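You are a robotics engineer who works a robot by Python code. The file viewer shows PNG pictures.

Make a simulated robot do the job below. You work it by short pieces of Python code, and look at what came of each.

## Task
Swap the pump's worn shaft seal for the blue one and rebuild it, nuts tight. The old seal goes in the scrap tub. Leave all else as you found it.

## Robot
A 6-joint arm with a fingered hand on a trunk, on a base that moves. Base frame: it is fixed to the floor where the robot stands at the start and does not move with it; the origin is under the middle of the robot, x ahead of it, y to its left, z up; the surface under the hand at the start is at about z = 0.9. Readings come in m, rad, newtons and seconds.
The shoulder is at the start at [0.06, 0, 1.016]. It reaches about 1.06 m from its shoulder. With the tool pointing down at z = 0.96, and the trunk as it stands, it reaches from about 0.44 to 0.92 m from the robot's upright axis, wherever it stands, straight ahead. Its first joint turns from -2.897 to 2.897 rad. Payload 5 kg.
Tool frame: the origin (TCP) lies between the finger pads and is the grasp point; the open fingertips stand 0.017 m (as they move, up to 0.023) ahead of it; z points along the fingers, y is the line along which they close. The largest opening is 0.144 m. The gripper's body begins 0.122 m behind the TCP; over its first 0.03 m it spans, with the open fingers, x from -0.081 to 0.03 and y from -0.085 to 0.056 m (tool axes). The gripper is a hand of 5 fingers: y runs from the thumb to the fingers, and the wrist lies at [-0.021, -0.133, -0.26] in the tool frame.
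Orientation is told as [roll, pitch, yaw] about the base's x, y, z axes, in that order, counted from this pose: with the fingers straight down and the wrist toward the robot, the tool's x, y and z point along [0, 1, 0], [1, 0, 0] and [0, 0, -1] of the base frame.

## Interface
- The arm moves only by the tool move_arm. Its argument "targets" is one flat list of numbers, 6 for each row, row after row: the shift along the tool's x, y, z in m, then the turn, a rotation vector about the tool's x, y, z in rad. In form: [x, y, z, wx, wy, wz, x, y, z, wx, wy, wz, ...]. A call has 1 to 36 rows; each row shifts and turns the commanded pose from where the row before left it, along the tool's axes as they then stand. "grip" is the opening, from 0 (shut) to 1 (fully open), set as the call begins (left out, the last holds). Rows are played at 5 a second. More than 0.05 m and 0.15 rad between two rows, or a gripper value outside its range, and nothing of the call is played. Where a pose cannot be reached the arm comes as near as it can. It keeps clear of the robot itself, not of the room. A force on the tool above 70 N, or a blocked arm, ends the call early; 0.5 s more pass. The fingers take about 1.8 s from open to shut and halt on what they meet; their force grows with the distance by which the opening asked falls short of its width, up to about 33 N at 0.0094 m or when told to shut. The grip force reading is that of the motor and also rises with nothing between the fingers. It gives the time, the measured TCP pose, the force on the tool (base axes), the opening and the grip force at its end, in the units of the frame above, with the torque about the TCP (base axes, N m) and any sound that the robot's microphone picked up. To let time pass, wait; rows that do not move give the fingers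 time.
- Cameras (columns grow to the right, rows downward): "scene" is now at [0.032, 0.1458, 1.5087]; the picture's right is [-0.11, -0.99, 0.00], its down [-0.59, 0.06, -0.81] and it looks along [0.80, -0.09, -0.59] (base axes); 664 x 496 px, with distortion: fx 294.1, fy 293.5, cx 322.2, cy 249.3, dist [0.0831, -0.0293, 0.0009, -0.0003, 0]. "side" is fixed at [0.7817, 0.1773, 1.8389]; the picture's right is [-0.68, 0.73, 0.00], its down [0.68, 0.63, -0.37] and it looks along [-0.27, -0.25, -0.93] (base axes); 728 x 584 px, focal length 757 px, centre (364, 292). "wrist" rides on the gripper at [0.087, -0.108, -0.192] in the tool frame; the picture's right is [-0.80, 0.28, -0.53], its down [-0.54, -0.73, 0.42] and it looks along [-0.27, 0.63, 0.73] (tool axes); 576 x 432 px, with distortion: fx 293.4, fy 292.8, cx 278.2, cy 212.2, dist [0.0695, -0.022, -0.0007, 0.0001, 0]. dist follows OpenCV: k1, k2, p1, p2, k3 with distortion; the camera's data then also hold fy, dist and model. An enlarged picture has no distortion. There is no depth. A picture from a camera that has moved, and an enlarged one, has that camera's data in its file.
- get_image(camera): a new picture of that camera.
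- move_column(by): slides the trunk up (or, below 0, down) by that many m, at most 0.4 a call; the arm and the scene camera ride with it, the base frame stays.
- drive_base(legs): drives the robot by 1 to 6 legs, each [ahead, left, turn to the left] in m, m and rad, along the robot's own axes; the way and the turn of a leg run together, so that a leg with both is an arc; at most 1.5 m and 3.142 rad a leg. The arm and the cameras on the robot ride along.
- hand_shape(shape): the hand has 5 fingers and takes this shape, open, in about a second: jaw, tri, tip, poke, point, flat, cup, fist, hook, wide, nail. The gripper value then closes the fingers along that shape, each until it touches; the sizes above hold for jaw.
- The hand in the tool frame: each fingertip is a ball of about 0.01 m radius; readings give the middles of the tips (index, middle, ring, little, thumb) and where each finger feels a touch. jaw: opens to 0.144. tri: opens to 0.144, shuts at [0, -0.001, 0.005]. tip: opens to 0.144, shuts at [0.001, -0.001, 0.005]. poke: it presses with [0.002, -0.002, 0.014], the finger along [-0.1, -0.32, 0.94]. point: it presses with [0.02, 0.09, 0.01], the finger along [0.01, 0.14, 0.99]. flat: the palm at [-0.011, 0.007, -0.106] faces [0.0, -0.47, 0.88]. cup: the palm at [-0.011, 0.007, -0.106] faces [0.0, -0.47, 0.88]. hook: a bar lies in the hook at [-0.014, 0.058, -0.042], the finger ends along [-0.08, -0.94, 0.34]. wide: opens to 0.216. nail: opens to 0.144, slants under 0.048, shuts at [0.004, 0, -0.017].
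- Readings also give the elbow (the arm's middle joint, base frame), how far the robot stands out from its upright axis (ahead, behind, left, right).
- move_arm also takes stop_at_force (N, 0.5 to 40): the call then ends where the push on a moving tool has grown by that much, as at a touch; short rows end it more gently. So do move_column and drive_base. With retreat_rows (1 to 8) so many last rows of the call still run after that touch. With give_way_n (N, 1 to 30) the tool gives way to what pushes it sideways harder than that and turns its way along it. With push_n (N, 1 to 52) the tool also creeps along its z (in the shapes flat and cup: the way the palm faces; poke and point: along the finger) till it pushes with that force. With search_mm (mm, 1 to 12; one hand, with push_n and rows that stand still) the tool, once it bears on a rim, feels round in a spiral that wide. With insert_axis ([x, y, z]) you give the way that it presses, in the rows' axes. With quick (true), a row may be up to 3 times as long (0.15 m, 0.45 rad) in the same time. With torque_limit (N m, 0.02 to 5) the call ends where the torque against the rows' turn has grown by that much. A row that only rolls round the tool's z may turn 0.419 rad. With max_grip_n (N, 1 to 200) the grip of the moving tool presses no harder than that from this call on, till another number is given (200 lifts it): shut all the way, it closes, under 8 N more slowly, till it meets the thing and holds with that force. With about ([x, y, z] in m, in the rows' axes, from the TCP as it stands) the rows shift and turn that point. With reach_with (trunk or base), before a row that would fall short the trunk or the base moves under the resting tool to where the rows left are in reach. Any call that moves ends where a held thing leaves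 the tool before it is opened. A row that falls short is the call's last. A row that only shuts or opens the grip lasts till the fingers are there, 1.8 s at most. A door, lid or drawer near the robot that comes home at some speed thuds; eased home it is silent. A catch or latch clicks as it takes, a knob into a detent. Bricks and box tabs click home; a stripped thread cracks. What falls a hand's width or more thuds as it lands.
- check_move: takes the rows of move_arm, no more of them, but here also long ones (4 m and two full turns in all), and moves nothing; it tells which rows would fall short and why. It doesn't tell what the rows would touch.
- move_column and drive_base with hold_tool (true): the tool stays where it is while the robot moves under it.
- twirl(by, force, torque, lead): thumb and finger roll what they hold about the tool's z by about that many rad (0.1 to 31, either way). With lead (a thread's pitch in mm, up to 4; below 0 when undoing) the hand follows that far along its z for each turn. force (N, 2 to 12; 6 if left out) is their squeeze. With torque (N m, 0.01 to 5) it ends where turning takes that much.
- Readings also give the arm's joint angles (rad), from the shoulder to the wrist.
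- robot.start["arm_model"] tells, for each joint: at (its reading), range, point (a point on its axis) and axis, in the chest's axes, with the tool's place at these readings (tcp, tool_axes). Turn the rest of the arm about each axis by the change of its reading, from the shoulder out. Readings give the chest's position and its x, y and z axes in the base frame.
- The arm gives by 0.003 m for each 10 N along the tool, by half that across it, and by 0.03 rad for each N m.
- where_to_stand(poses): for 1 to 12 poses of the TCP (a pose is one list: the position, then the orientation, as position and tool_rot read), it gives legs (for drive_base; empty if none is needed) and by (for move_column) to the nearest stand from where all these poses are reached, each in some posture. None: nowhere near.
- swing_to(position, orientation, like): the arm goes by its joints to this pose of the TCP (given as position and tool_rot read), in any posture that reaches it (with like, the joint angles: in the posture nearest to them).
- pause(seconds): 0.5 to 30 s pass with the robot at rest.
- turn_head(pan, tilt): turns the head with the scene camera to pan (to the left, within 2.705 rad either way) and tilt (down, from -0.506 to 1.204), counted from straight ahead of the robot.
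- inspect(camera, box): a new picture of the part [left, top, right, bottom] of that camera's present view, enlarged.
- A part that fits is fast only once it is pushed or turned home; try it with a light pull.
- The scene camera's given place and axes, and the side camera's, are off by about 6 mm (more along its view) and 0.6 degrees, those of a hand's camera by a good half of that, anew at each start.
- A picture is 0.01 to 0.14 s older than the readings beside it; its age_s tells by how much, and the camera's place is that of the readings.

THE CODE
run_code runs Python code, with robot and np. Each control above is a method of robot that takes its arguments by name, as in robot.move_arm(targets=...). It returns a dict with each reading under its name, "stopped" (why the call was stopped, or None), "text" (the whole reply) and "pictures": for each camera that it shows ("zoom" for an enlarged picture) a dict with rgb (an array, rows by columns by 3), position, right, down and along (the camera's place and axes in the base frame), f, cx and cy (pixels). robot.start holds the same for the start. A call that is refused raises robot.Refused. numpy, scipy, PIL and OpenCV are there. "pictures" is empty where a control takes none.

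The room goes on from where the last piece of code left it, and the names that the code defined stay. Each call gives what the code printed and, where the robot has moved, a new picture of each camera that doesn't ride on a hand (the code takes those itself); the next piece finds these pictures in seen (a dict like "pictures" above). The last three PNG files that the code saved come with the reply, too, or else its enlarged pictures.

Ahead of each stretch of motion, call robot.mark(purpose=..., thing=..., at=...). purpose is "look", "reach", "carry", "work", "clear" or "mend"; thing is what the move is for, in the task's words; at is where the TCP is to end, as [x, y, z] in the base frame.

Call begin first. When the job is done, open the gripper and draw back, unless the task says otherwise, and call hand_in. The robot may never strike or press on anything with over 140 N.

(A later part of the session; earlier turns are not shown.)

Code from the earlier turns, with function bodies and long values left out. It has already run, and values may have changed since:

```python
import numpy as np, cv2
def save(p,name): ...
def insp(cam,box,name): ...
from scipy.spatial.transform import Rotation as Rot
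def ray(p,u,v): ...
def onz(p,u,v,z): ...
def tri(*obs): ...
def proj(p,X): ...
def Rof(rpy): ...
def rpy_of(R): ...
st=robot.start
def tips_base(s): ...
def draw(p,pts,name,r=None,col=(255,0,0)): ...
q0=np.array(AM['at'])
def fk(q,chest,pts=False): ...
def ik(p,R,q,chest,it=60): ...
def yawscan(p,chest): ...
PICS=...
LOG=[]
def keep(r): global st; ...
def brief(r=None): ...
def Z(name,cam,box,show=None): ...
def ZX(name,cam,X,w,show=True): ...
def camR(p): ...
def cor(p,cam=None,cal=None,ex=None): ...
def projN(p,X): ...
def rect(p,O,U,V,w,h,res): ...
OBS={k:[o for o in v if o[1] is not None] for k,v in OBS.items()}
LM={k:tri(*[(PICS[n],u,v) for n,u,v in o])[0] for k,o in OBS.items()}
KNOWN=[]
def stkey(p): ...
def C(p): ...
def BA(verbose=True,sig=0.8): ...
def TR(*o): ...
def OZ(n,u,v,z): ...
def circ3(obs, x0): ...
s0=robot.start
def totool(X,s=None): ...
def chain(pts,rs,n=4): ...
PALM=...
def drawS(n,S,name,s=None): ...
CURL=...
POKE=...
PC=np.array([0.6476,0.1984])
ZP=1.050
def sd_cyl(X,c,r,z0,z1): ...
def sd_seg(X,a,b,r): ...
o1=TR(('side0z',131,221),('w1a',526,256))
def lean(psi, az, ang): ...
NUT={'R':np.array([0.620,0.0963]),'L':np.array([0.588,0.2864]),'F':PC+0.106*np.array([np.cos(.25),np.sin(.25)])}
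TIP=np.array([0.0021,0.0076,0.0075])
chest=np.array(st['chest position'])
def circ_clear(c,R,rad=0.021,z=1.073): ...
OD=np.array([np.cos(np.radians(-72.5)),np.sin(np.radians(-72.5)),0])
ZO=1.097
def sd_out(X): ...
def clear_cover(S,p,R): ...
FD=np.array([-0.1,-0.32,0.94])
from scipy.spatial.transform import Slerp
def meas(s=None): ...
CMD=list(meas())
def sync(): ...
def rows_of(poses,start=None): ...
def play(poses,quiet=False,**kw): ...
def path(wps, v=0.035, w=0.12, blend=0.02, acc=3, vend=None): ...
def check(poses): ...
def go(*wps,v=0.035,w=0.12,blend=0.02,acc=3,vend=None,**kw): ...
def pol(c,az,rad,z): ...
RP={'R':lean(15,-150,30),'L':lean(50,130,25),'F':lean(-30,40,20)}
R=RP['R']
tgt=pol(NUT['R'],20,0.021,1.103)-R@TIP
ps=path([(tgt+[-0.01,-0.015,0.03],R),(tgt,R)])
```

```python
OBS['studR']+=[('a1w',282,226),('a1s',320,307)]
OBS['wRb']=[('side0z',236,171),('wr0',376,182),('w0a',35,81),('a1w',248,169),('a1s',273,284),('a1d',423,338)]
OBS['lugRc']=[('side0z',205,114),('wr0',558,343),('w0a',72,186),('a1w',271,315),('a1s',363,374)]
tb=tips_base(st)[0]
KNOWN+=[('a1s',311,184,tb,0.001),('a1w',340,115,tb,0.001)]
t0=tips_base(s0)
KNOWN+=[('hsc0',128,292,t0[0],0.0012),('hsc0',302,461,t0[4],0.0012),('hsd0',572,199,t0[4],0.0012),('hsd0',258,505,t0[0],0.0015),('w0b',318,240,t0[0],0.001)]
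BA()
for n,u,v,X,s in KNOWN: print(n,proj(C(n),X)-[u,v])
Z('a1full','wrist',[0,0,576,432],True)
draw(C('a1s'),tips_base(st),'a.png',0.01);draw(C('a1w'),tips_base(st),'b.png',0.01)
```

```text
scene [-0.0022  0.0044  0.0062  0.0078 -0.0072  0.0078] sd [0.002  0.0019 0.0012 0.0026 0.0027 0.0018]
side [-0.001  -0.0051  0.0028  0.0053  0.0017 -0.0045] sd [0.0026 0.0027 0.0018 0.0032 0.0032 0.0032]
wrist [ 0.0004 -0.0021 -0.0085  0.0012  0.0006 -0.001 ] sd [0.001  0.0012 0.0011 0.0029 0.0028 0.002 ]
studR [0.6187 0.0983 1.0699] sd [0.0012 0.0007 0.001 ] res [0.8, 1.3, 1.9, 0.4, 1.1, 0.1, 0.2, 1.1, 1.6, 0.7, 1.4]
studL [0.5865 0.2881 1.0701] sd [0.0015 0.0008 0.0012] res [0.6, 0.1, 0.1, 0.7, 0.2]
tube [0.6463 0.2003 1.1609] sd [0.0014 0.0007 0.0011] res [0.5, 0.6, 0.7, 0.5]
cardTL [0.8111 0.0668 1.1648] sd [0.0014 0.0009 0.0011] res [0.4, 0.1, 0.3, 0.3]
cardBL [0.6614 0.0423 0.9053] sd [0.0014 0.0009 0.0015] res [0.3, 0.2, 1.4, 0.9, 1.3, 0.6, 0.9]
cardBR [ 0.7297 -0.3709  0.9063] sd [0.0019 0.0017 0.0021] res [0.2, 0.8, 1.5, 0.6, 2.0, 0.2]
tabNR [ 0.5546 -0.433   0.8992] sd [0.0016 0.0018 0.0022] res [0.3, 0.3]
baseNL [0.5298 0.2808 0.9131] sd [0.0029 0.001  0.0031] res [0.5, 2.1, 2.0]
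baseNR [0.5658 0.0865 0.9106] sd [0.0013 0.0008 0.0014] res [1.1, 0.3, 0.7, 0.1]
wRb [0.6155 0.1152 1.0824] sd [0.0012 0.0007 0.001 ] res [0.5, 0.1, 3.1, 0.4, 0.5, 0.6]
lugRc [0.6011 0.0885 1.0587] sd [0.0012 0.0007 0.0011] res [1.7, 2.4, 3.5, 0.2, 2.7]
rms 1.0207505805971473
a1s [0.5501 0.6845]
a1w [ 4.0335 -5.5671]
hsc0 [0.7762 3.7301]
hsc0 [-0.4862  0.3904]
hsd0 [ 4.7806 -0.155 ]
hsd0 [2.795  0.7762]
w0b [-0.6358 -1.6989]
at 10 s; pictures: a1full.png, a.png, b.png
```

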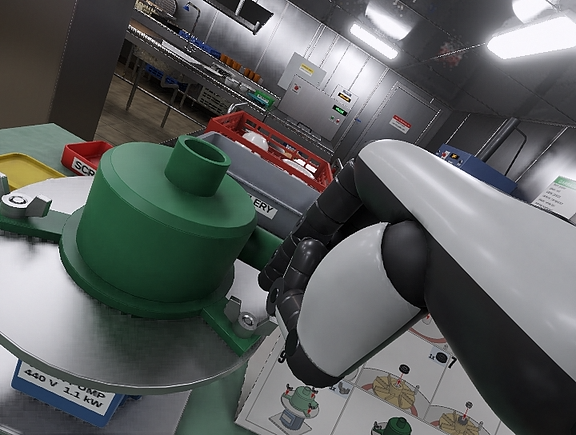

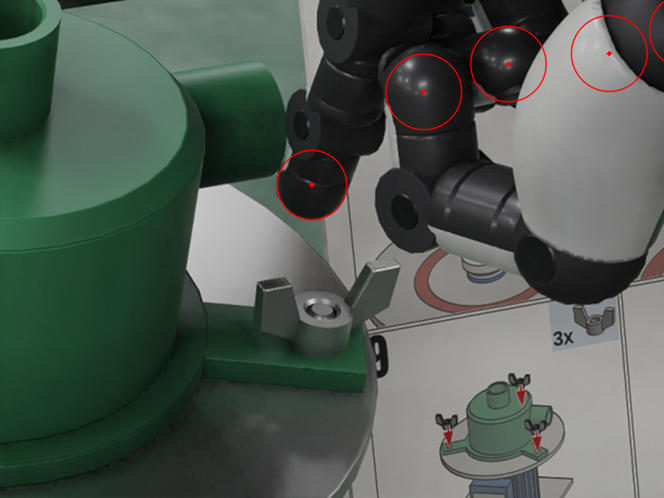

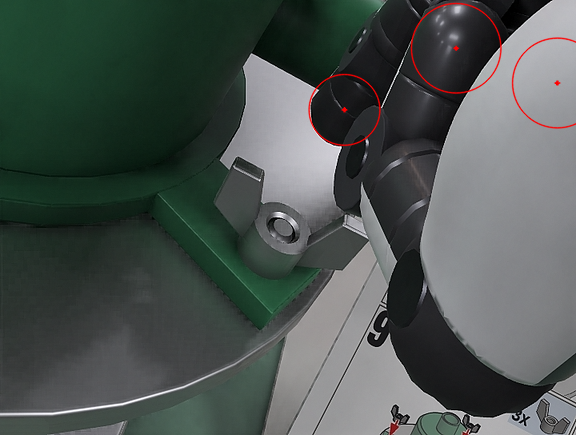

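```python
KNOWN[:]=[k if k[0]!='a1w' else ('a1w',344,111,k[3],k[4]) for k in KNOWN]
BA(False)
PC=LM['tube'][:2].copy();ZP=1.0523;NUT['R']=LM['studR'][:2].copy();NUT['L']=LM['studL'][:2].copy();ZO=1.102
print(PC,NUT,LM['studR'])
def uv(a): return np.array([np.cos(np.radians(a)),np.sin(np.radians(a)),0])
ZF=1.075
def wingpt(c,wa,sg,d,r=0.0155,z=ZF):
    # ball centre behind the wing at azimuth wa, pushed d past first touch; sg=+1 counter-clockwise
    return np.r_[c,z]+r*uv(wa)+sg*uv(wa+90)*(d-0.0125)
R=RP['R'];c=NUT['R'];wa=100.7
OFF=np.array([0.0002,-0.0007,0.0005])   # measured minus commanded
CMD[0]=CMD[0]+OFF
robot.mark(purpose='work',thing='right wing nut',at=list(wingpt(c,wa,1,0.008)-R@TIP))
go((wingpt(c,wa,1,-0.006,0.0165,ZF+0.012)-R@TIP,R),(wingpt(c,wa,1,-0.005,0.0165)-R@TIP,R),v=0.012,blend=0.005,stop_at_force=6)
print(st['fingertips'][0])
if not st['stopped']:
    for d in np.arange(0,0.0125,0.002):
        play([(wingpt(c,wa,1,d,0.016)-R@TIP,R)],quiet=True)
        F=np.array(st['ft_force']);print(round(d,4),F,round(-F@uv(wa+90),1),st['fingertips'][0],np.round(1000*(tips_base(st)[0]-wingpt(c,wa,1,0,0.016))@uv(wa+90),1))
        if np.linalg.norm(F)>18: break
ZX('a2s','scene',np.r_[NUT['R'],1.08],60);ZX('a2w','wrist',np.r_[NUT['R'],1.07],120);print(st['text'])
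```

```text
[0.6461 0.2004] {'R': array([0.6185, 0.0983]), 'L': array([0.5862, 0.2881]), 'F': array([0.7503, 0.2246])} [0.6185 0.0983 1.0698]
t 12.3 pos [0.6248 0.1119 1.081 ] rpy [  8.5 -28.7  12.5] F [2.3, 1.1, 1.5] T [0.03, 0.02, -0.03] gap 0.0001 gf 0.0 stop None
   off mm [ 1.3 -0.6  3.4] deg [-0.01  0.18 -0.3 ]
    touch: [[0.0038, -0.0043, -0.0045], -, -, -, -] | joints allow a turn about the tool's z of: [0.524, -1.222]
[0.0029, 0.0022, 0.0048]
0.0 [3.2 1.6 1.8] 3.4 [0.0029, 0.0022, 0.0048] 4.9
0.002 [0.8 1.8 1.1] 1.1 [0.0039, -0.0024, 0.0047] 11.0
0.004 [ 0.4  1.1 -0.4] 0.6 [0.0036, 0.0013, 0.0052] 10.9
0.006 [ 2.2  0.9 -0.4] 2.3 [0.0029, 0.0029, 0.005] 10.8
0.008 [1.2 0.6 1.3] 1.3 [0.0025, -0.0004, 0.0045] 15.8
0.01 [-0.2  0.6 -0.8] -0.1 [0.0035, 0.0021, 0.0055] 15.9
0.012 [0.8 2.2 0.7] 1.2 [0.0032, 0.0008, 0.005] 19.7
time: 16.9
position: [0.6059, 0.1113, 1.0773]
tool_rot: [0.15, -0.503, 0.22]
ft_force: [0.8, 2.2, 0.7]
ft_torque: [0.0, -0.03, -0.01]
finger_gap: 0.0001
grasp_force: 0.1
shape: poke
fingertips: [[0.0032, 0.0008, 0.005], [-0.0126, -0.0044, -0.0673], [-0.0358, -0.0102, -0.0776], [-0.0535, -0.0117, -0.0878], [0.0093, -0.0049, -0.0581]]
touch: [[-0.0033, -0.0005, -0.0069], -, -, -, -]
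joint angles: [0.607, -0.211, 0.0, 2.206, 1.103, 1.014, -1.918]
elbow: [0.0637, 0.2215, 1.3704]
joints allow a turn about the tool's z of: [0.524, -1.222]
trunk travel left (down, up): [-0.425, 0.165]
robot x, y, heading: [0.0362, 0.2047, 0.004]
stands out: [0.617, 0.319, 0.319, 0.319]
chest position: [0.0349, 0.201, 1.0158]
chest axes: [[1.0, 0.0, -0.0005], [0.0, 1.0, -0.0002], [0.0005, 0.0002, 1.0]]
head pan, tilt: [-0.099, 0.658]
at 17 s; pictures: scene, side, a2s.png, a2w.png
```

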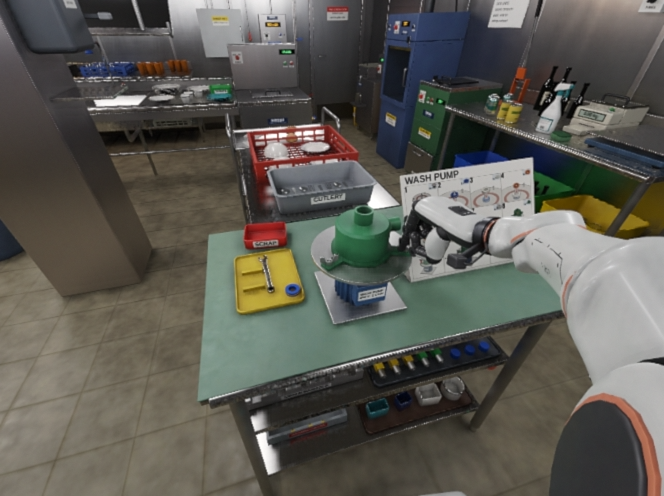

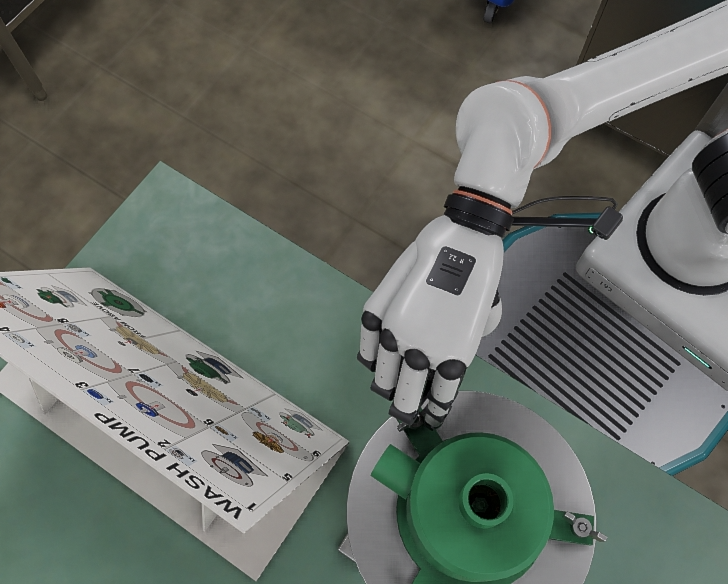

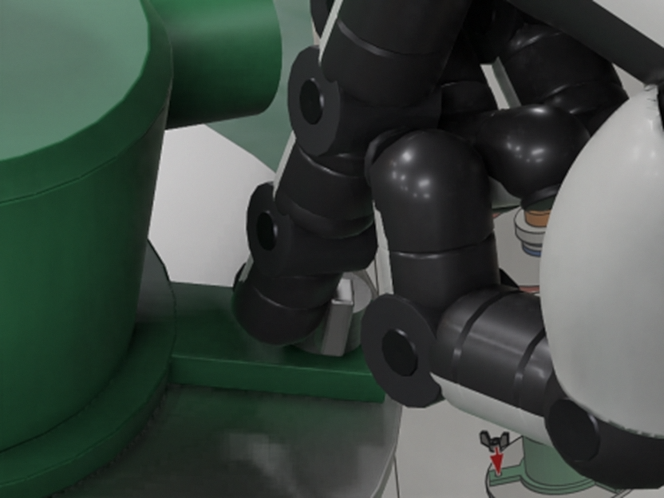

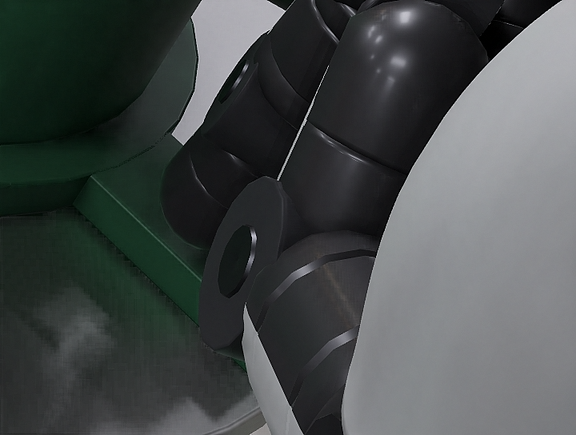

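```python
for l in LOG[3:]: print(l['time'],l['fingertips'][0],l['fingertips'][1],l['fingertips'][4],l.get('touch'),l['grasp_force'])
print(tips_base(st)[0], tips_base(st)[0][:2]-c)
Z('a2d','side',[370,380,460,452],True)
print(OZ('a2s',341,290,1.0828)[:2]-c)
```

```text
7.7 [0.0021, 0.0076, 0.0075] [-0.0134, -0.0045, -0.0586] [0.013, -0.0006, -0.0544] None 0.0
10.3 [0.0039, 0.0013, 0.0033] [-0.0126, -0.0044, -0.0673] [0.0093, -0.0049, -0.0581] None 0.0
12.3 [0.0029, 0.0022, 0.0048] [-0.0126, -0.0044, -0.0673] [0.0093, -0.0049, -0.0581] [[0.0038, -0.0043, -0.0045], None, None, None, None] 0.0
13.0 [0.0029, 0.0022, 0.0048] [-0.0126, -0.0044, -0.0673] [0.0093, -0.0049, -0.0581] [[0.0023, -0.0029, -0.0055], None, None, None, None] 0.0
13.7 [0.0039, -0.0024, 0.0047] [-0.0126, -0.0044, -0.0673] [0.0093, -0.0049, -0.0581] [[-0.0009, -0.0041, -0.0056], None, None, None, None] 0.1
14.4 [0.0036, 0.0013, 0.0052] [-0.0126, -0.0044, -0.0673] [0.0093, -0.0049, -0.0581] [[-0.0018, -0.0039, -0.0025], None, None, None, None] 0.0
15.0 [0.0029, 0.0029, 0.005] [-0.0126, -0.0044, -0.0673] [0.0093, -0.0049, -0.0581] [[-0.0009, -0.0033, -0.006], None, None, None, None] 0.1
15.7 [0.0025, -0.0004, 0.0045] [-0.0126, -0.0044, -0.0673] [0.0093, -0.0049, -0.0581] [[-0.0012, -0.0028, -0.0078], None, None, None, None] 0.1
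16.3 [0.0035, 0.0021, 0.0055] [-0.0126, -0.0044, -0.0673] [0.0093, -0.0049, -0.0581] [[-0.0046, 0.0003, -0.0051], None, None, None, None] 0.1
16.9 [0.0032, 0.0008, 0.005] [-0.0126, -0.0044, -0.0673] [0.0093, -0.0049, -0.0581] [[-0.0033, -0.0005, -0.0069], None, None, None, None] 0.1
[0.6078 0.1157 1.0738] [-0.0106  0.0174]
[-0.0167  0.0046]
at 17 s; pictures: a2d.png
```

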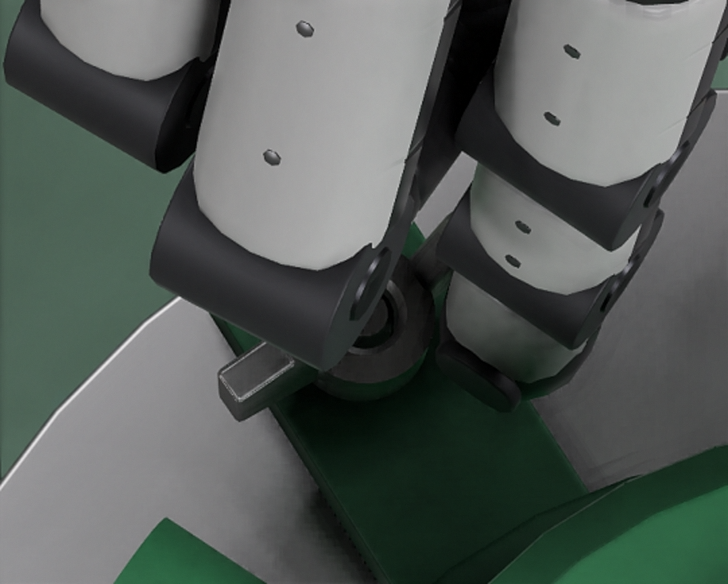

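```python
TIP=np.array([0.0036,0.0013,0.004])
def circle(c,a0,a1,z0,z1,R,rad=0.021,step=22.5):
    n=int(np.ceil(abs(a1-a0)/step))
    return [(pol(c,a0+(a1-a0)*k/n,rad,z0+(z1-z0)*k/n)-R@TIP,R) for k in range(1,n+1)]
play(circle(c,121,300,ZF,ZF+0.0005,R),stop_at_force=10)
print(tips_base(st)[0][:2]-c)
ZX('a3s','scene',np.r_[NUT['R'],1.075],40);ZX('a3w','wrist',np.r_[NUT['R'],1.07],96);Z('a3d','side',[370,380,460,452],True)
```

```text
t 20.2 pos [0.6245 0.0749 1.0786] rpy [  8.6 -28.6  12.5] F [0.2, -0.5, -1.0] T [0.04, 0.01, 0.01] gap 0.0001 gf 0.0 stop None
   off mm [-2.7 -0.6  0.7] deg [ 0.03  0.24 -0.21]
    touch: [[0.0068, 0.0097, 0.0094], -, -, -, -] | joints allow a turn about the tool's z of: [0.524, -1.047]
[ 0.0067 -0.019 ]
at 20 s; pictures: scene, side, a3s.png, a3w.png, a3d.png
```

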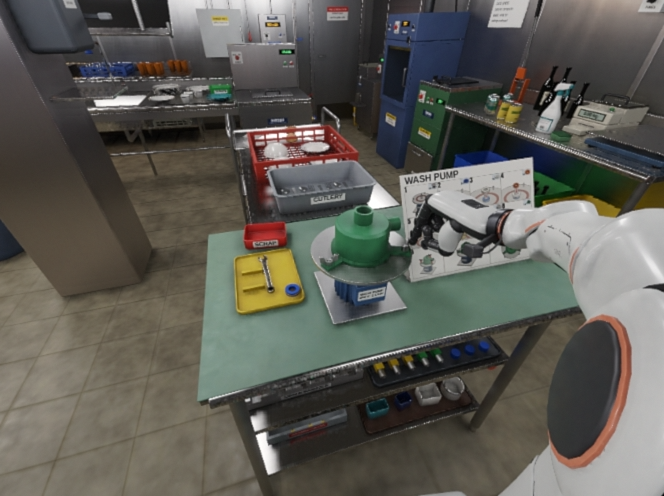

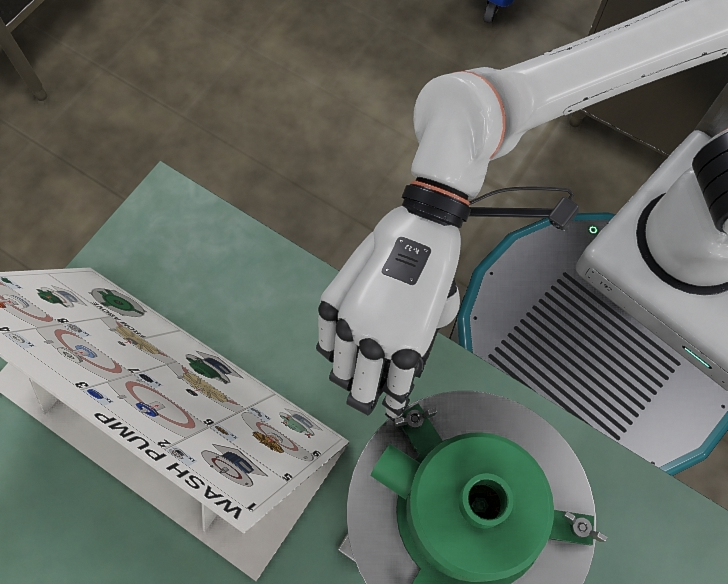

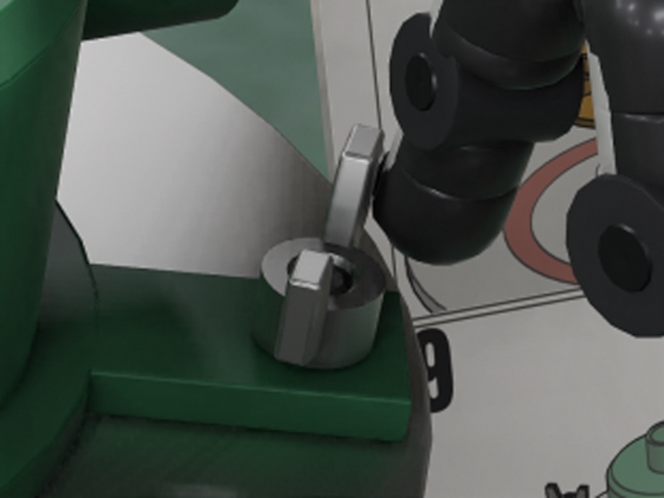

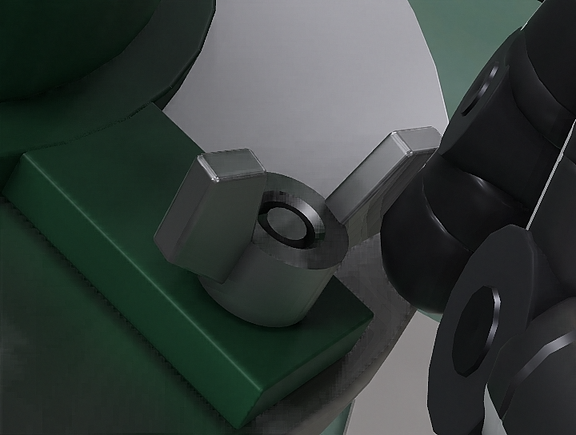

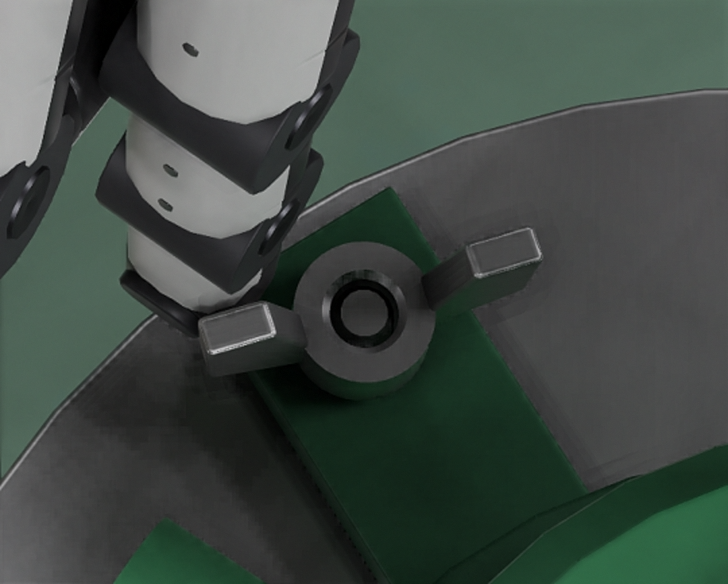

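```python
a,ea=TR(('a3s',364,141),('a3d',237,328));b,eb=TR(('a3s',312,269),('a3d',505,251))
print(a,ea,b,eb,(a+b)/2,np.degrees(np.arctan2(*(a-b)[1::-1])))
a0,_=TR(('side0z',158,126),('a1s',384,265));b0,_=TR(('a1d',423,338),('a1s',273,284));print(a0,b0,(a0+b0)/2)
print(TR(('a3d',364,313),('a3w',286,222)))
r=robot.get_image(camera='wrist');print(r.keys())
print(PICS['a3w']['position'], r['pictures']['wrist']['position'])
```

```text
[0.6334 0.0892 1.0835] [0.0001, 0.0001] [0.6033 0.107  1.0834] [0.0002, 0.0002] [0.6184 0.0981 1.0835] -30.628646741183395
[0.6222 0.0807 1.0813] [0.6154 0.1153 1.0822] [0.6188 0.098  1.0818]
(array([0.6183, 0.098 , 1.0693]), [0.0002, 0.0002])
dict_keys(['stopped', 'text', 'taken', 'pictures'])
[0.427  0.0883 1.2059] [0.427  0.0883 1.2059]
at 20 s; pictures: none, as the robot has not moved
```

```python
play(circle(c,300,660,ZF+0.0005,ZF+0.0025,R))
print(tips_base(st)[0][:2]-c)
ZX('a4s','scene',np.r_[NUT['R'],1.075],40);ZX('a4w','wrist',np.r_[NUT['R'],1.07],96);Z('a4d','side',[370,380,460,452],True)
```

```text
t 23.9 pos [0.6262 0.0752 1.0813] rpy [  8.4 -28.7  12.8] F [-1.9, -1.6, -1.0] T [-0.03, -0.02, -0.01] gap 0.0001 gf 0.0 stop None
   off mm [-1.  -0.3  1.4] deg [-0.1   0.15 -0.01]
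    touch: [[0.01, 0.0093, 0.0086], -, -, -, -] | joints allow a turn about the tool's z of: [0.524, -1.047]
[ 0.0149 -0.0182]
at 24 s; pictures: scene, side, a4s.png, a4w.png, a4d.png
```

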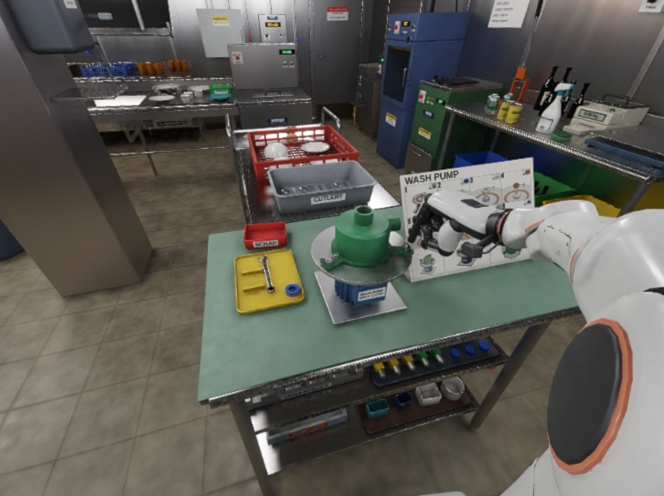

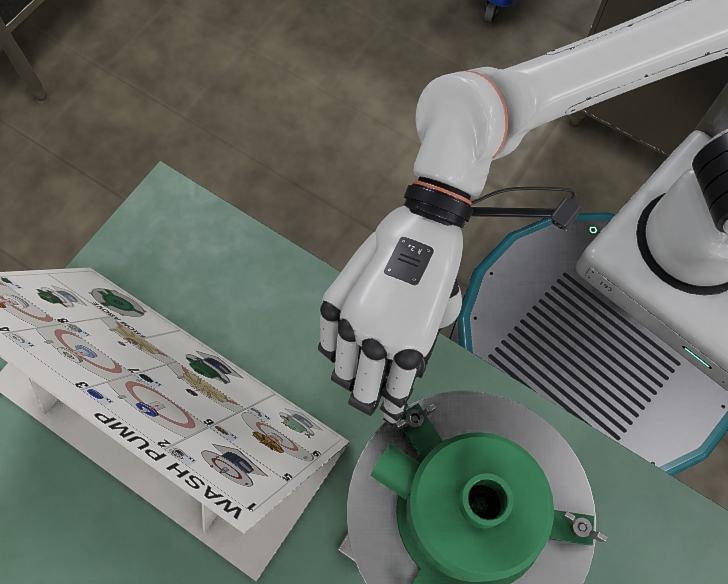

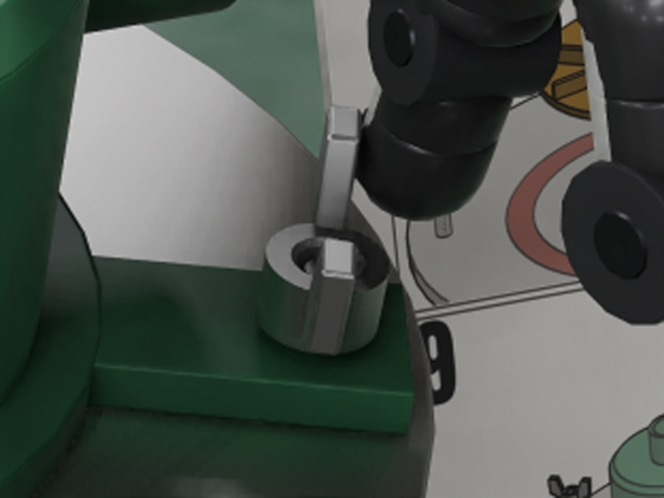

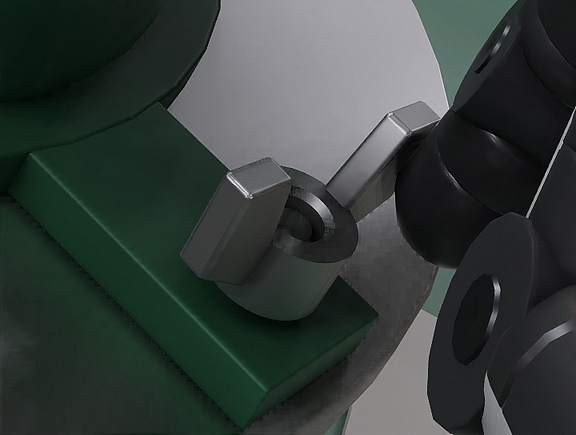

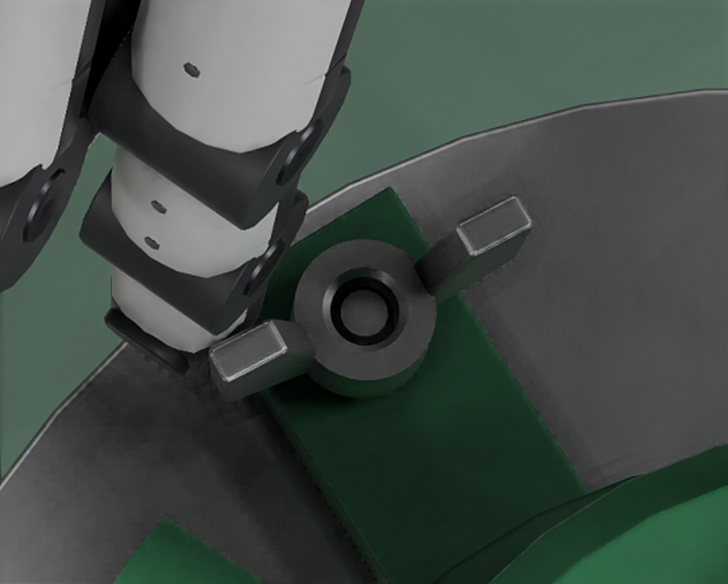

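```python
print(st['fingertips'][0])
a,ea=TR(('a4s',344,123),('a4d',248,350));b,eb=TR(('a4s',339,256),('a4d',494,224))
print(a,ea,b,eb,(a+b)/2,np.degrees(np.arctan2(*(a-b)[1::-1])))
print('lug corner',TR(('a3s',411,402),('a3d',390,187)),TR(('a4s',414,394),('a4d',390,187)))
print(TR(('a4w',414,118),('a4d',248,350)),TR(('a4w',259,177),('a4d',494,224)),TR(('a4w',266,391),('a4d',390,187)))
print(TR(('a3w',415,141),('a3d',237,328)),TR(('a3w',231,163),('a3d',505,251)),TR(('a3w',261,391),('a3d',390,187)))
```

```text
[0.0024, 0.0061, 0.0061]
[0.6348 0.0922 1.0847] [0.0001, 0.0001] [0.6021 0.1039 1.0851] [0.0001, 0.0001] [0.6184 0.0981 1.0849] -19.709733469922085
lug corner (array([0.6015, 0.0885, 1.0587]), [0.0001, 0.0001]) (array([0.6015, 0.0885, 1.0588]), [0.0002, 0.0002])
(array([0.6347, 0.0922, 1.0842]), [0.0001, 0.0001]) (array([0.602 , 0.1039, 1.0844]), [0.0001, 0.0001]) (array([0.6015, 0.0885, 1.0585]), [0.0001, 0.0001])
(array([0.6332, 0.0892, 1.0819]), [0.0001, 0.0001]) (array([0.6032, 0.1069, 1.0828]), [0.0002, 0.0002]) (array([0.6014, 0.0884, 1.0581]), [0.0002, 0.0002])
at 24 s; pictures: none, as the robot has not moved
```

```python
draw(C('a4s'),tips_base(st)[:1],'a.png',0.01);draw(C('a4w'),tips_base(st)[:1],'b.png',0.01)
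print(LOG[-2]['fingertips'][0])
ZX('t','wrist',np.r_[NUT['R'],1.07],96,False);print(np.abs(PICS['t']['rgb'].astype(int)-PICS['a4w']['rgb']).mean())
```

```text
[0.0036, 0.0, 0.004]
5.421600947211579
at 24 s; pictures: a.png, b.png
```

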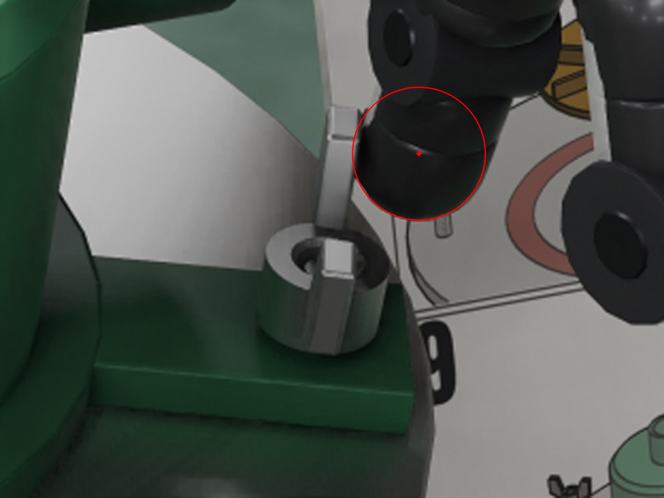

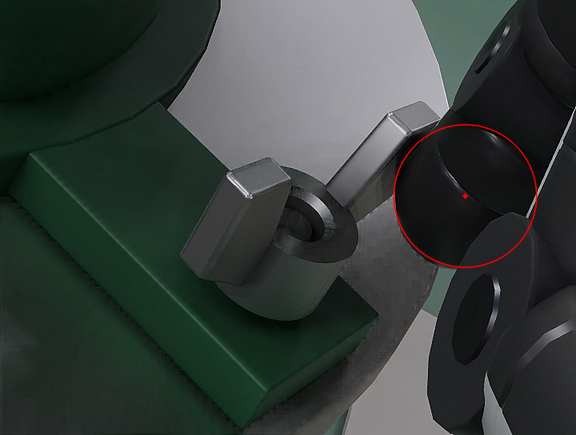

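```python
TIP=np.array([0.0032,0.002,0.0047])
play(circle(c,300,300+1080,ZF+0.002,ZF+0.0058,R,step=30))
print(tips_base(st)[0][:2]-c,st['fingertips'][0])
ZX('a5s','scene',np.r_[NUT['R'],1.075],40);ZX('a5w','wrist',np.r_[NUT['R'],1.07],96);Z('a5d','side',[370,380,460,452],True)
```

```text
t 31.7 pos [0.6265 0.0749 1.0818] rpy [  8.4 -28.7  12.7] F [0.3, 0.6, 0.3] T [-0.02, 0.02, -0.06] gap 0.0001 gf 0.1 stop None
   off mm [ 0.3 -0.7 -1.7] deg [-0.1   0.15 -0.12]
    joints allow a turn about the tool's z of: [0.524, -1.047]
[ 0.0107 -0.0184] [0.0036, 0.0018, 0.005]
at 32 s; pictures: scene, side, a5s.png, a5w.png, a5d.png
```

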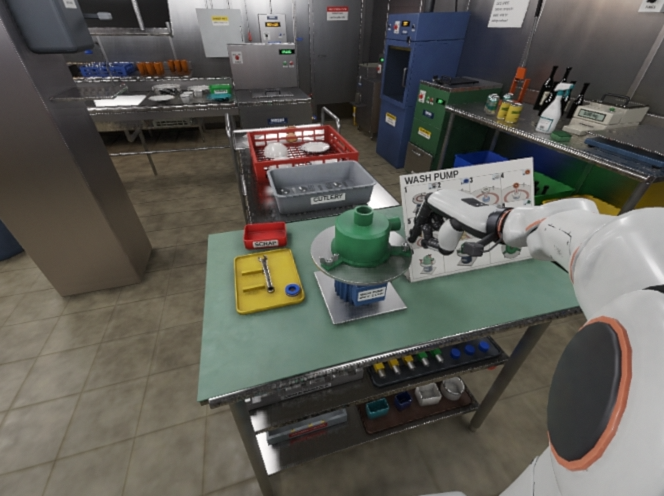

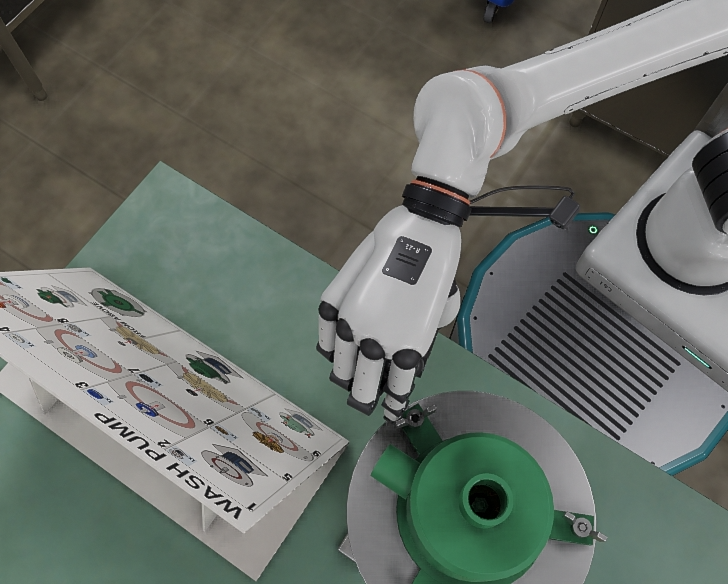

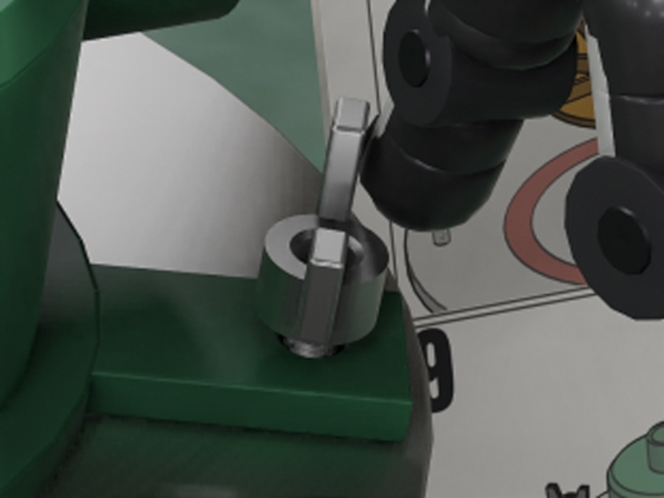

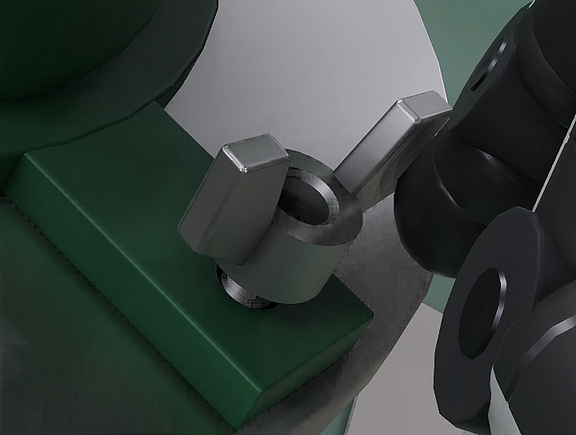

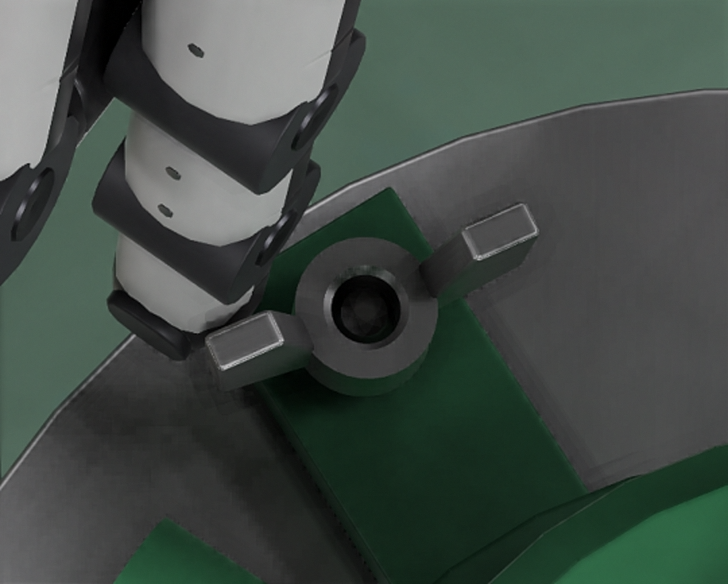

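```python
a,ea=TR(('a5s',351,114),('a5d',245,339));b,eb=TR(('a5s',329,246),('a5d',501,231))
print(a,b,(a+b)/2,np.degrees(np.arctan2(*(a-b)[1::-1])),TR(('a5s',411,402),('a5d',390,187)))
print(TR(('a5w',424,106),('a5d',245,339)),TR(('a5w',256,152),('a5d',501,231)),TR(('a5w',261,391),('a5d',390,187)))
print('hub top',TR(('a5w',306,197),('a5d',366,309)),TR(('a5s',326,251),('a5d',366,309)))
print('stud top',TR(('a3w',286,222),('a3d',364,313)),TR(('a1s',320,308),('a3d',364,313)),TR(('wr0',482,228),('a3d',364,313)),TR(('a1w',282,227),('a3d',364,313)))
print('lug',TR(('a1s',363,374),('a3d',390,187)),TR(('wr0',558,343),('a3d',390,187)),TR(('a1w',271,315),('a3d',390,187)))
for l in LOG[-5:]: print(l['position'],l['chest position'],l['joint angles'], fk(np.array(l['joint angles']),np.array(l['chest position']))[0])
```

```text
[0.6346 0.0914 1.0878] [0.6028 0.1054 1.0878] [0.6187 0.0984 1.0878] -23.72476365802353 (array([0.6015, 0.0885, 1.0587]), [0.0001, 0.0001])
(array([0.6345, 0.0913, 1.087 ]), [0.0, 0.0]) (array([0.6026, 0.1053, 1.087 ]), [0.0001, 0.0001]) (array([0.6014, 0.0885, 1.0583]), [0.0001, 0.0001])
hub top (array([0.6188, 0.0981, 1.0744]), [0.0004, 0.0004]) (array([0.6188, 0.0984, 1.0745]), [0.0002, 0.0002])
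stud top (array([0.6183, 0.098 , 1.0693]), [0.0002, 0.0002]) (array([0.6184, 0.0982, 1.0699]), [0.0, 0.0]) (array([0.6184, 0.0984, 1.0696]), [0.0002, 0.0002]) (array([0.6184, 0.0983, 1.0697]), [0.0001, 0.0001])
lug (array([0.6014, 0.0888, 1.0579]), [0.0003, 0.0003]) (array([0.6014, 0.0884, 1.0584]), [0.0002, 0.0002]) (array([0.6014, 0.0885, 1.0581]), [0.0, 0.0])
[0.6084, 0.1112, 1.0784] [0.0347, 0.2009, 1.0157] [0.604, -0.209, 0.0, 2.204, 1.105, 1.011, -1.915] [0.6071 0.1099 1.0788]
[0.6059, 0.1113, 1.0773] [0.0349, 0.201, 1.0158] [0.607, -0.211, 0.0, 2.206, 1.103, 1.014, -1.918] [0.6061 0.1094 1.0787]
[0.6245, 0.0749, 1.0786] [0.0348, 0.2006, 1.0158] [0.649, -0.106, 0.0, 2.103, 1.077, 1.061, -1.943] [0.6262 0.0752 1.0795]
[0.6262, 0.0752, 1.0813] [0.0348, 0.2007, 1.0158] [0.648, -0.113, 0.0, 2.107, 1.075, 1.059, -1.941] [0.6249 0.0763 1.0804]
[0.6265, 0.0749, 1.0818] [0.0349, 0.2007, 1.0158] [0.649, -0.112, 0.0, 2.1, 1.07, 1.063, -1.936] [0.6257 0.0756 1.083 ]
at 32 s; pictures: none, as the robot has not moved
```

```python
def TIPS(g):
    yi=g/2+0.01;yt=-g/2-0.011;k=(-yt-0.011)/0.0716
    return np.array(chain([(0.0005,yi,0.005),(0.002,0.017+0.79*(yi-0.0076),-0.016),(0.006,0.03+0.456*(yi-0.0076),-0.048),(0.012,0.046,-0.1)],[.01,.013,.014,.013])+list(CURL)+PALM+
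      chain([(0.0005,yt,0.004),(0.001,-0.028-0.046*k,-0.021-0.006*k),(0.002,-0.044-0.022*k,-0.06-0.008*k),(0.0,-0.035,-0.125)],[.01,.013,.016,.022]))
def RL(psi,lam,mu=0):
    # closing line level at yaw psi; lam>0 leans the hand's top to tool +x; mu>0 to tool +y
    return Rof([0,0,np.radians(psi)])@Rot.from_rotvec([0,-np.radians(lam),0]).as_matrix()@Rot.from_rotvec([np.radians(mu),0,0]).as_matrix()
PIN=np.array([0.0005,-0.0005,0.0045])
S=TIPS(0.019)
for n,c_ in NUT.items():
    print(n)
    for lam in (-40,-30,-20,-10,0,10,20,30,40):
        q,_,_=ik(np.r_[c_,1.08],RL(0,0),q0,chest,200);q,_,_=ik(np.r_[c_,1.08],RL(0,lam),q,chest,200);res={}
        for sg in (1,-1):
            qq=q.copy();ok=True
            for a in range(0,181,10):
                R_=RL(sg*a,lam);p=np.r_[c_,1.076]-R_@PIN
                qq,e,s=ik(p,R_,qq,chest,100);ok=ok and e<1e-3
                cl=clear_cover(S,p,R_).min()
                res[sg*a]=('#' if cl>0.004 else '+' if cl>0 else '.') if ok else ' '
        print('%4d'%lam,''.join(res[a] if a else '|'+res[a]+'|' for a in sorted(res)))
```

```text
R
 -40   .......+########|#|+.....            
 -30   ........########|+|.......           
 -20   ........+#######|+|........          
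 -10    ........+#####+|.|.........         
   0     .........###+.|.|..........        
  10       ........+...|.|..........        
  20        ...........|.|.........         
  30          .........|.|.........         
  40           ........|.|........          
L
 -40    #########......|.|........          
 -30     #######+......|.|.........         
 -20     ######+.......|.|...........       
 -10      ####+........|.|............      
   0       ##..........|.|.....+++....      
  10        ...........|.|++######+...      
  20          ........+|#|#########+.       
  30            .....+#|#|##########+       
  40             ....##|#|##########        
F
 -40     ..............|.|..##              
 -30      .............|.|..+##             
 -20      .............|.|...+##            
 -10       ............|.|....+##           
   0         .....+++..|.|.....+###         
  10           ######+.|.|......+####       
  20            ######+|.|........###       
  30              #####|.|.........+.       
  40               ####|+|..........
at 32 s; pictures: none, as the robot has not moved
```

```python
def spin(c,a0,a1,z0,z1,R,step=22.5,**kw):
    ps=circle(c,a0,a1,z0,z1,R,step=step);k=int(np.ceil(len(ps)/36));m=int(np.ceil(len(ps)/k))
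    for i in range(0,len(ps),m):
        r=play(ps[i:i+m],**kw)
        if r['stopped']: return r
    return r
spin(c,300,300+1064,ZF+0.0058,ZF+0.0088,R)
print(tips_base(st)[0][:2]-c,st['fingertips'][0])
ZX('a6s','scene',np.r_[NUT['R'],1.075],40);ZX('a6w','wrist',np.r_[NUT['R'],1.075],96);Z('a6d','side',[370,380,460,452],True)
```

```text
t 36.9 pos [0.6085 0.113  1.0859] rpy [  8.4 -28.9  12.6] F [-0.4, 0.0, -0.5] T [0.01, 0.0, 0.0] gap 0.0001 gf 0.1 stop None
   off mm [ 0.7 -0.2  0.9] deg [-0.11 -0.02 -0.27]
    joints allow a turn about the tool's z of: [0.524, -1.222]
t 42.2 pos [0.6221 0.0738 1.0861] rpy [  8.5 -28.8  12.7] F [0.1, 0.8, 1.2] T [0.0, 0.05, 0.0] gap 0.0001 gf 0.1 stop None
   off mm [ 1.4  0.4 -0.4] deg [-0.04  0.11 -0.15]
    joints allow a turn about the tool's z of: [0.524, -1.047]
[ 0.0042 -0.0216] [0.0022, -0.0006, 0.004]
at 42 s; pictures: scene, side, a6s.png, a6w.png, a6d.png
```

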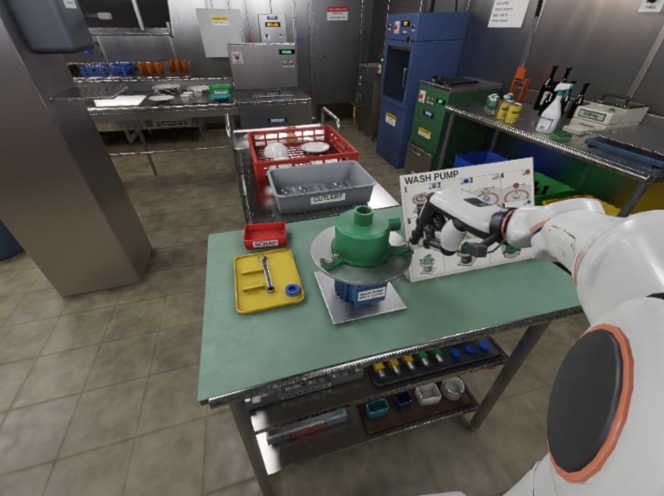

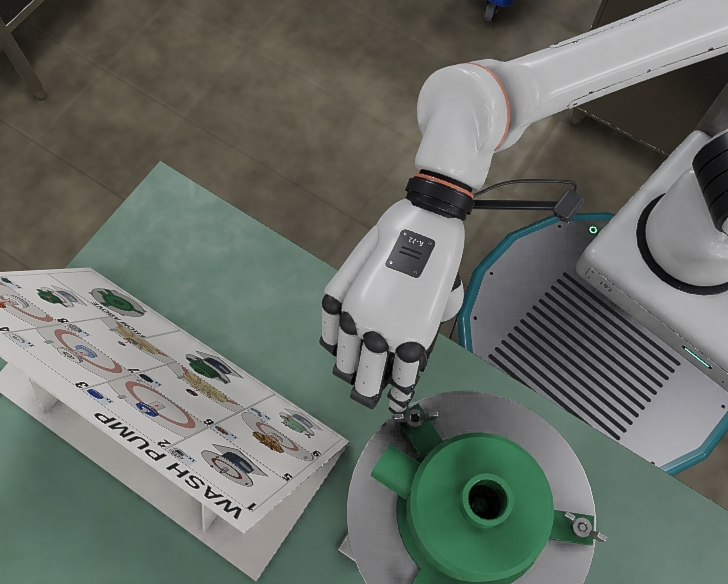

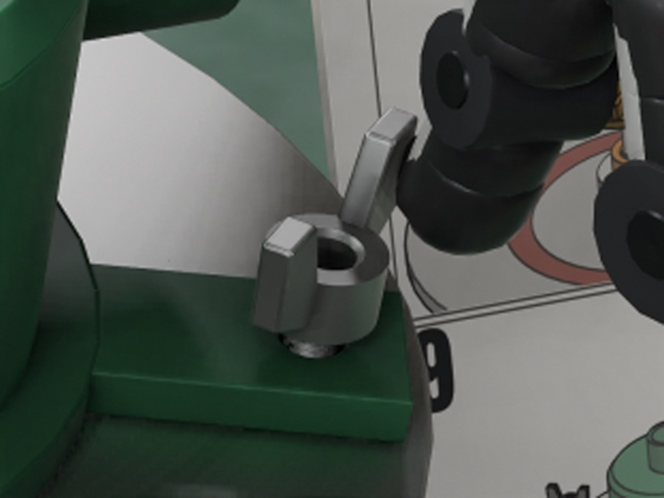

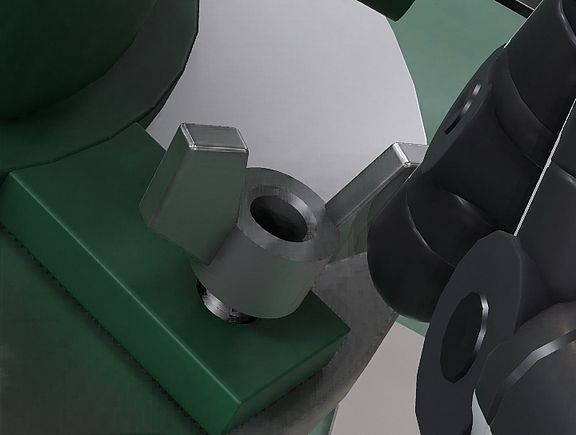

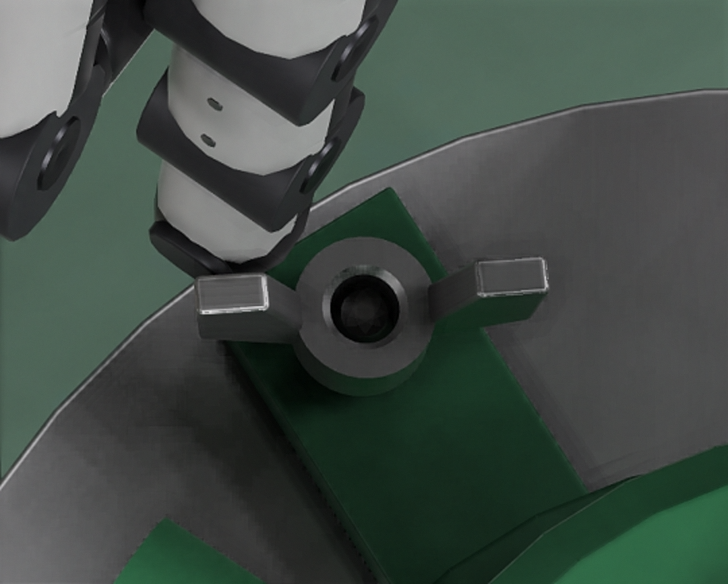

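```python
def minclear(S,ps,f=None):
    f=f or clear_cover;out=[];prev=CMD
    for p,R_ in ps:
        for t in (0.5,1): out.append(f(S,prev[0]+t*(p-prev[0]),R_ if t==1 else Slerp([0,1],Rot.from_matrix([prev[1],R_]))(0.5).as_matrix()).min())
        prev=(p,R_)
    return round(min(out)*1000,1)
POKE=np.array(chain([(0.0032,0.002,0.0047),(0.004,0.013,-0.016),(0.007,0.029,-0.047),(0.012,0.046,-0.1)],[.01,.013,.014,.013])+list(CURL)+PALM+
  chain([(0.012,0.0,-0.058),(0.016,-0.022,-0.04),(0.016,-0.058,-0.07),(0.0,-0.035,-0.125)],[.012,.013,.016,.022]))
def clear_cover(S,p,R):
    X=p+S[:,:3]@R.T
    d=np.minimum.reduce([sd_cyl(X,PC,.066,ZP,1.128),sd_cyl(X,PC,.022,ZP,1.162),sd_out(X),sd_cyl(X,PC,.125,1.0,1.0585)])
    return d-S[:,3]
cL=NUT['L'];RLf=RP['L'];Rm=lean(30,180,25)
tp=lambda X,R_:(np.array(X)-R_@TIP,R_)
print(circ_clear(cL,RLf,z=1.076))
wps=[tp(pol(c,275,0.023,1.108),R),tp(pol(PC,-150,0.125,1.122),lean(22,-165,28)),tp(pol(PC,160,0.125,1.122),lean(38,155,25)),tp(pol(cL,190,0.022,1.105),RLf),tp(pol(cL,200,0.021,1.076),RLf)]
ps=path(wps,v=0.03,blend=0.012,vend=5);print(len(ps),minclear(POKE,ps));check(ps)
q=np.array(st['joint angles'])
for p,R_ in ps: q,e,s=ik(p,R_,q,chest);print(q,round(s,3))
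```

```text
0.00878114783374531
15 7.5
check: would fall short: row 5, 6, 7, 8, 9 (row 5: the arm would meet the robot's body; short by 0.013 m and 0.017 rad; another posture of the arm reaches the last pose; with reach_with the robot looks for a place from which the rows are in reach)
fingertips at the last pose, as now bent (base frame): [[0.565, 0.279, 1.076], [0.554, 0.29, 1.148], [0.564, 0.276, 1.168], [0.572, 0.268, 1.183], [0.541, 0.3,
[ 0.6659 -0.1303  0.      2.0859  1.0349  1.0919 -1.9102] 0.109
[ 0.6701 -0.161   0.      2.078   1.0001  1.1076 -1.8804] 0.11
[ 0.6634 -0.2526  0.      2.1413  0.9733  1.1064 -1.8934] 0.108
[ 0.6543 -0.3497  0.      2.2045  0.9422  1.1054 -1.901 ] 0.103
[ 0.6431 -0.4497  0.      2.2624  0.9046  1.1068 -1.8991] 0.097
[ 0.5679 -0.5225  0.      2.2835  0.8349  1.0533 -1.8435] 0.089
[ 0.4349 -0.5649  0.      2.2762  0.7199  0.9588 -1.7281] 0.079
[ 0.2848 -0.5915  0.      2.2612  0.5609  0.8717 -1.5733] 0.069
[ 0.1221 -0.5994  0.      2.2383  0.3502  0.808  -1.3802] 0.061
[-0.0009 -0.5385  0.      2.177   0.1592  0.8118 -1.2482] 0.063
[-0.0865 -0.4406  0.      2.0912  0.0141  0.8605 -1.189 ] 0.072
[-0.1446 -0.3623  0.      2.0224 -0.0838  0.9092 -1.1641] 0.08
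[-0.1572 -0.3365  0.      2.0249 -0.0957  0.8962 -1.1616] 0.08
[-0.1528 -0.3336  0.      2.0509 -0.0777  0.863  -1.1643] 0.078
[-0.1506 -0.3318  0.      2.0636 -0.0684  0.8463 -1.166 ] 0.077
at 42 s; pictures: scene, side
```

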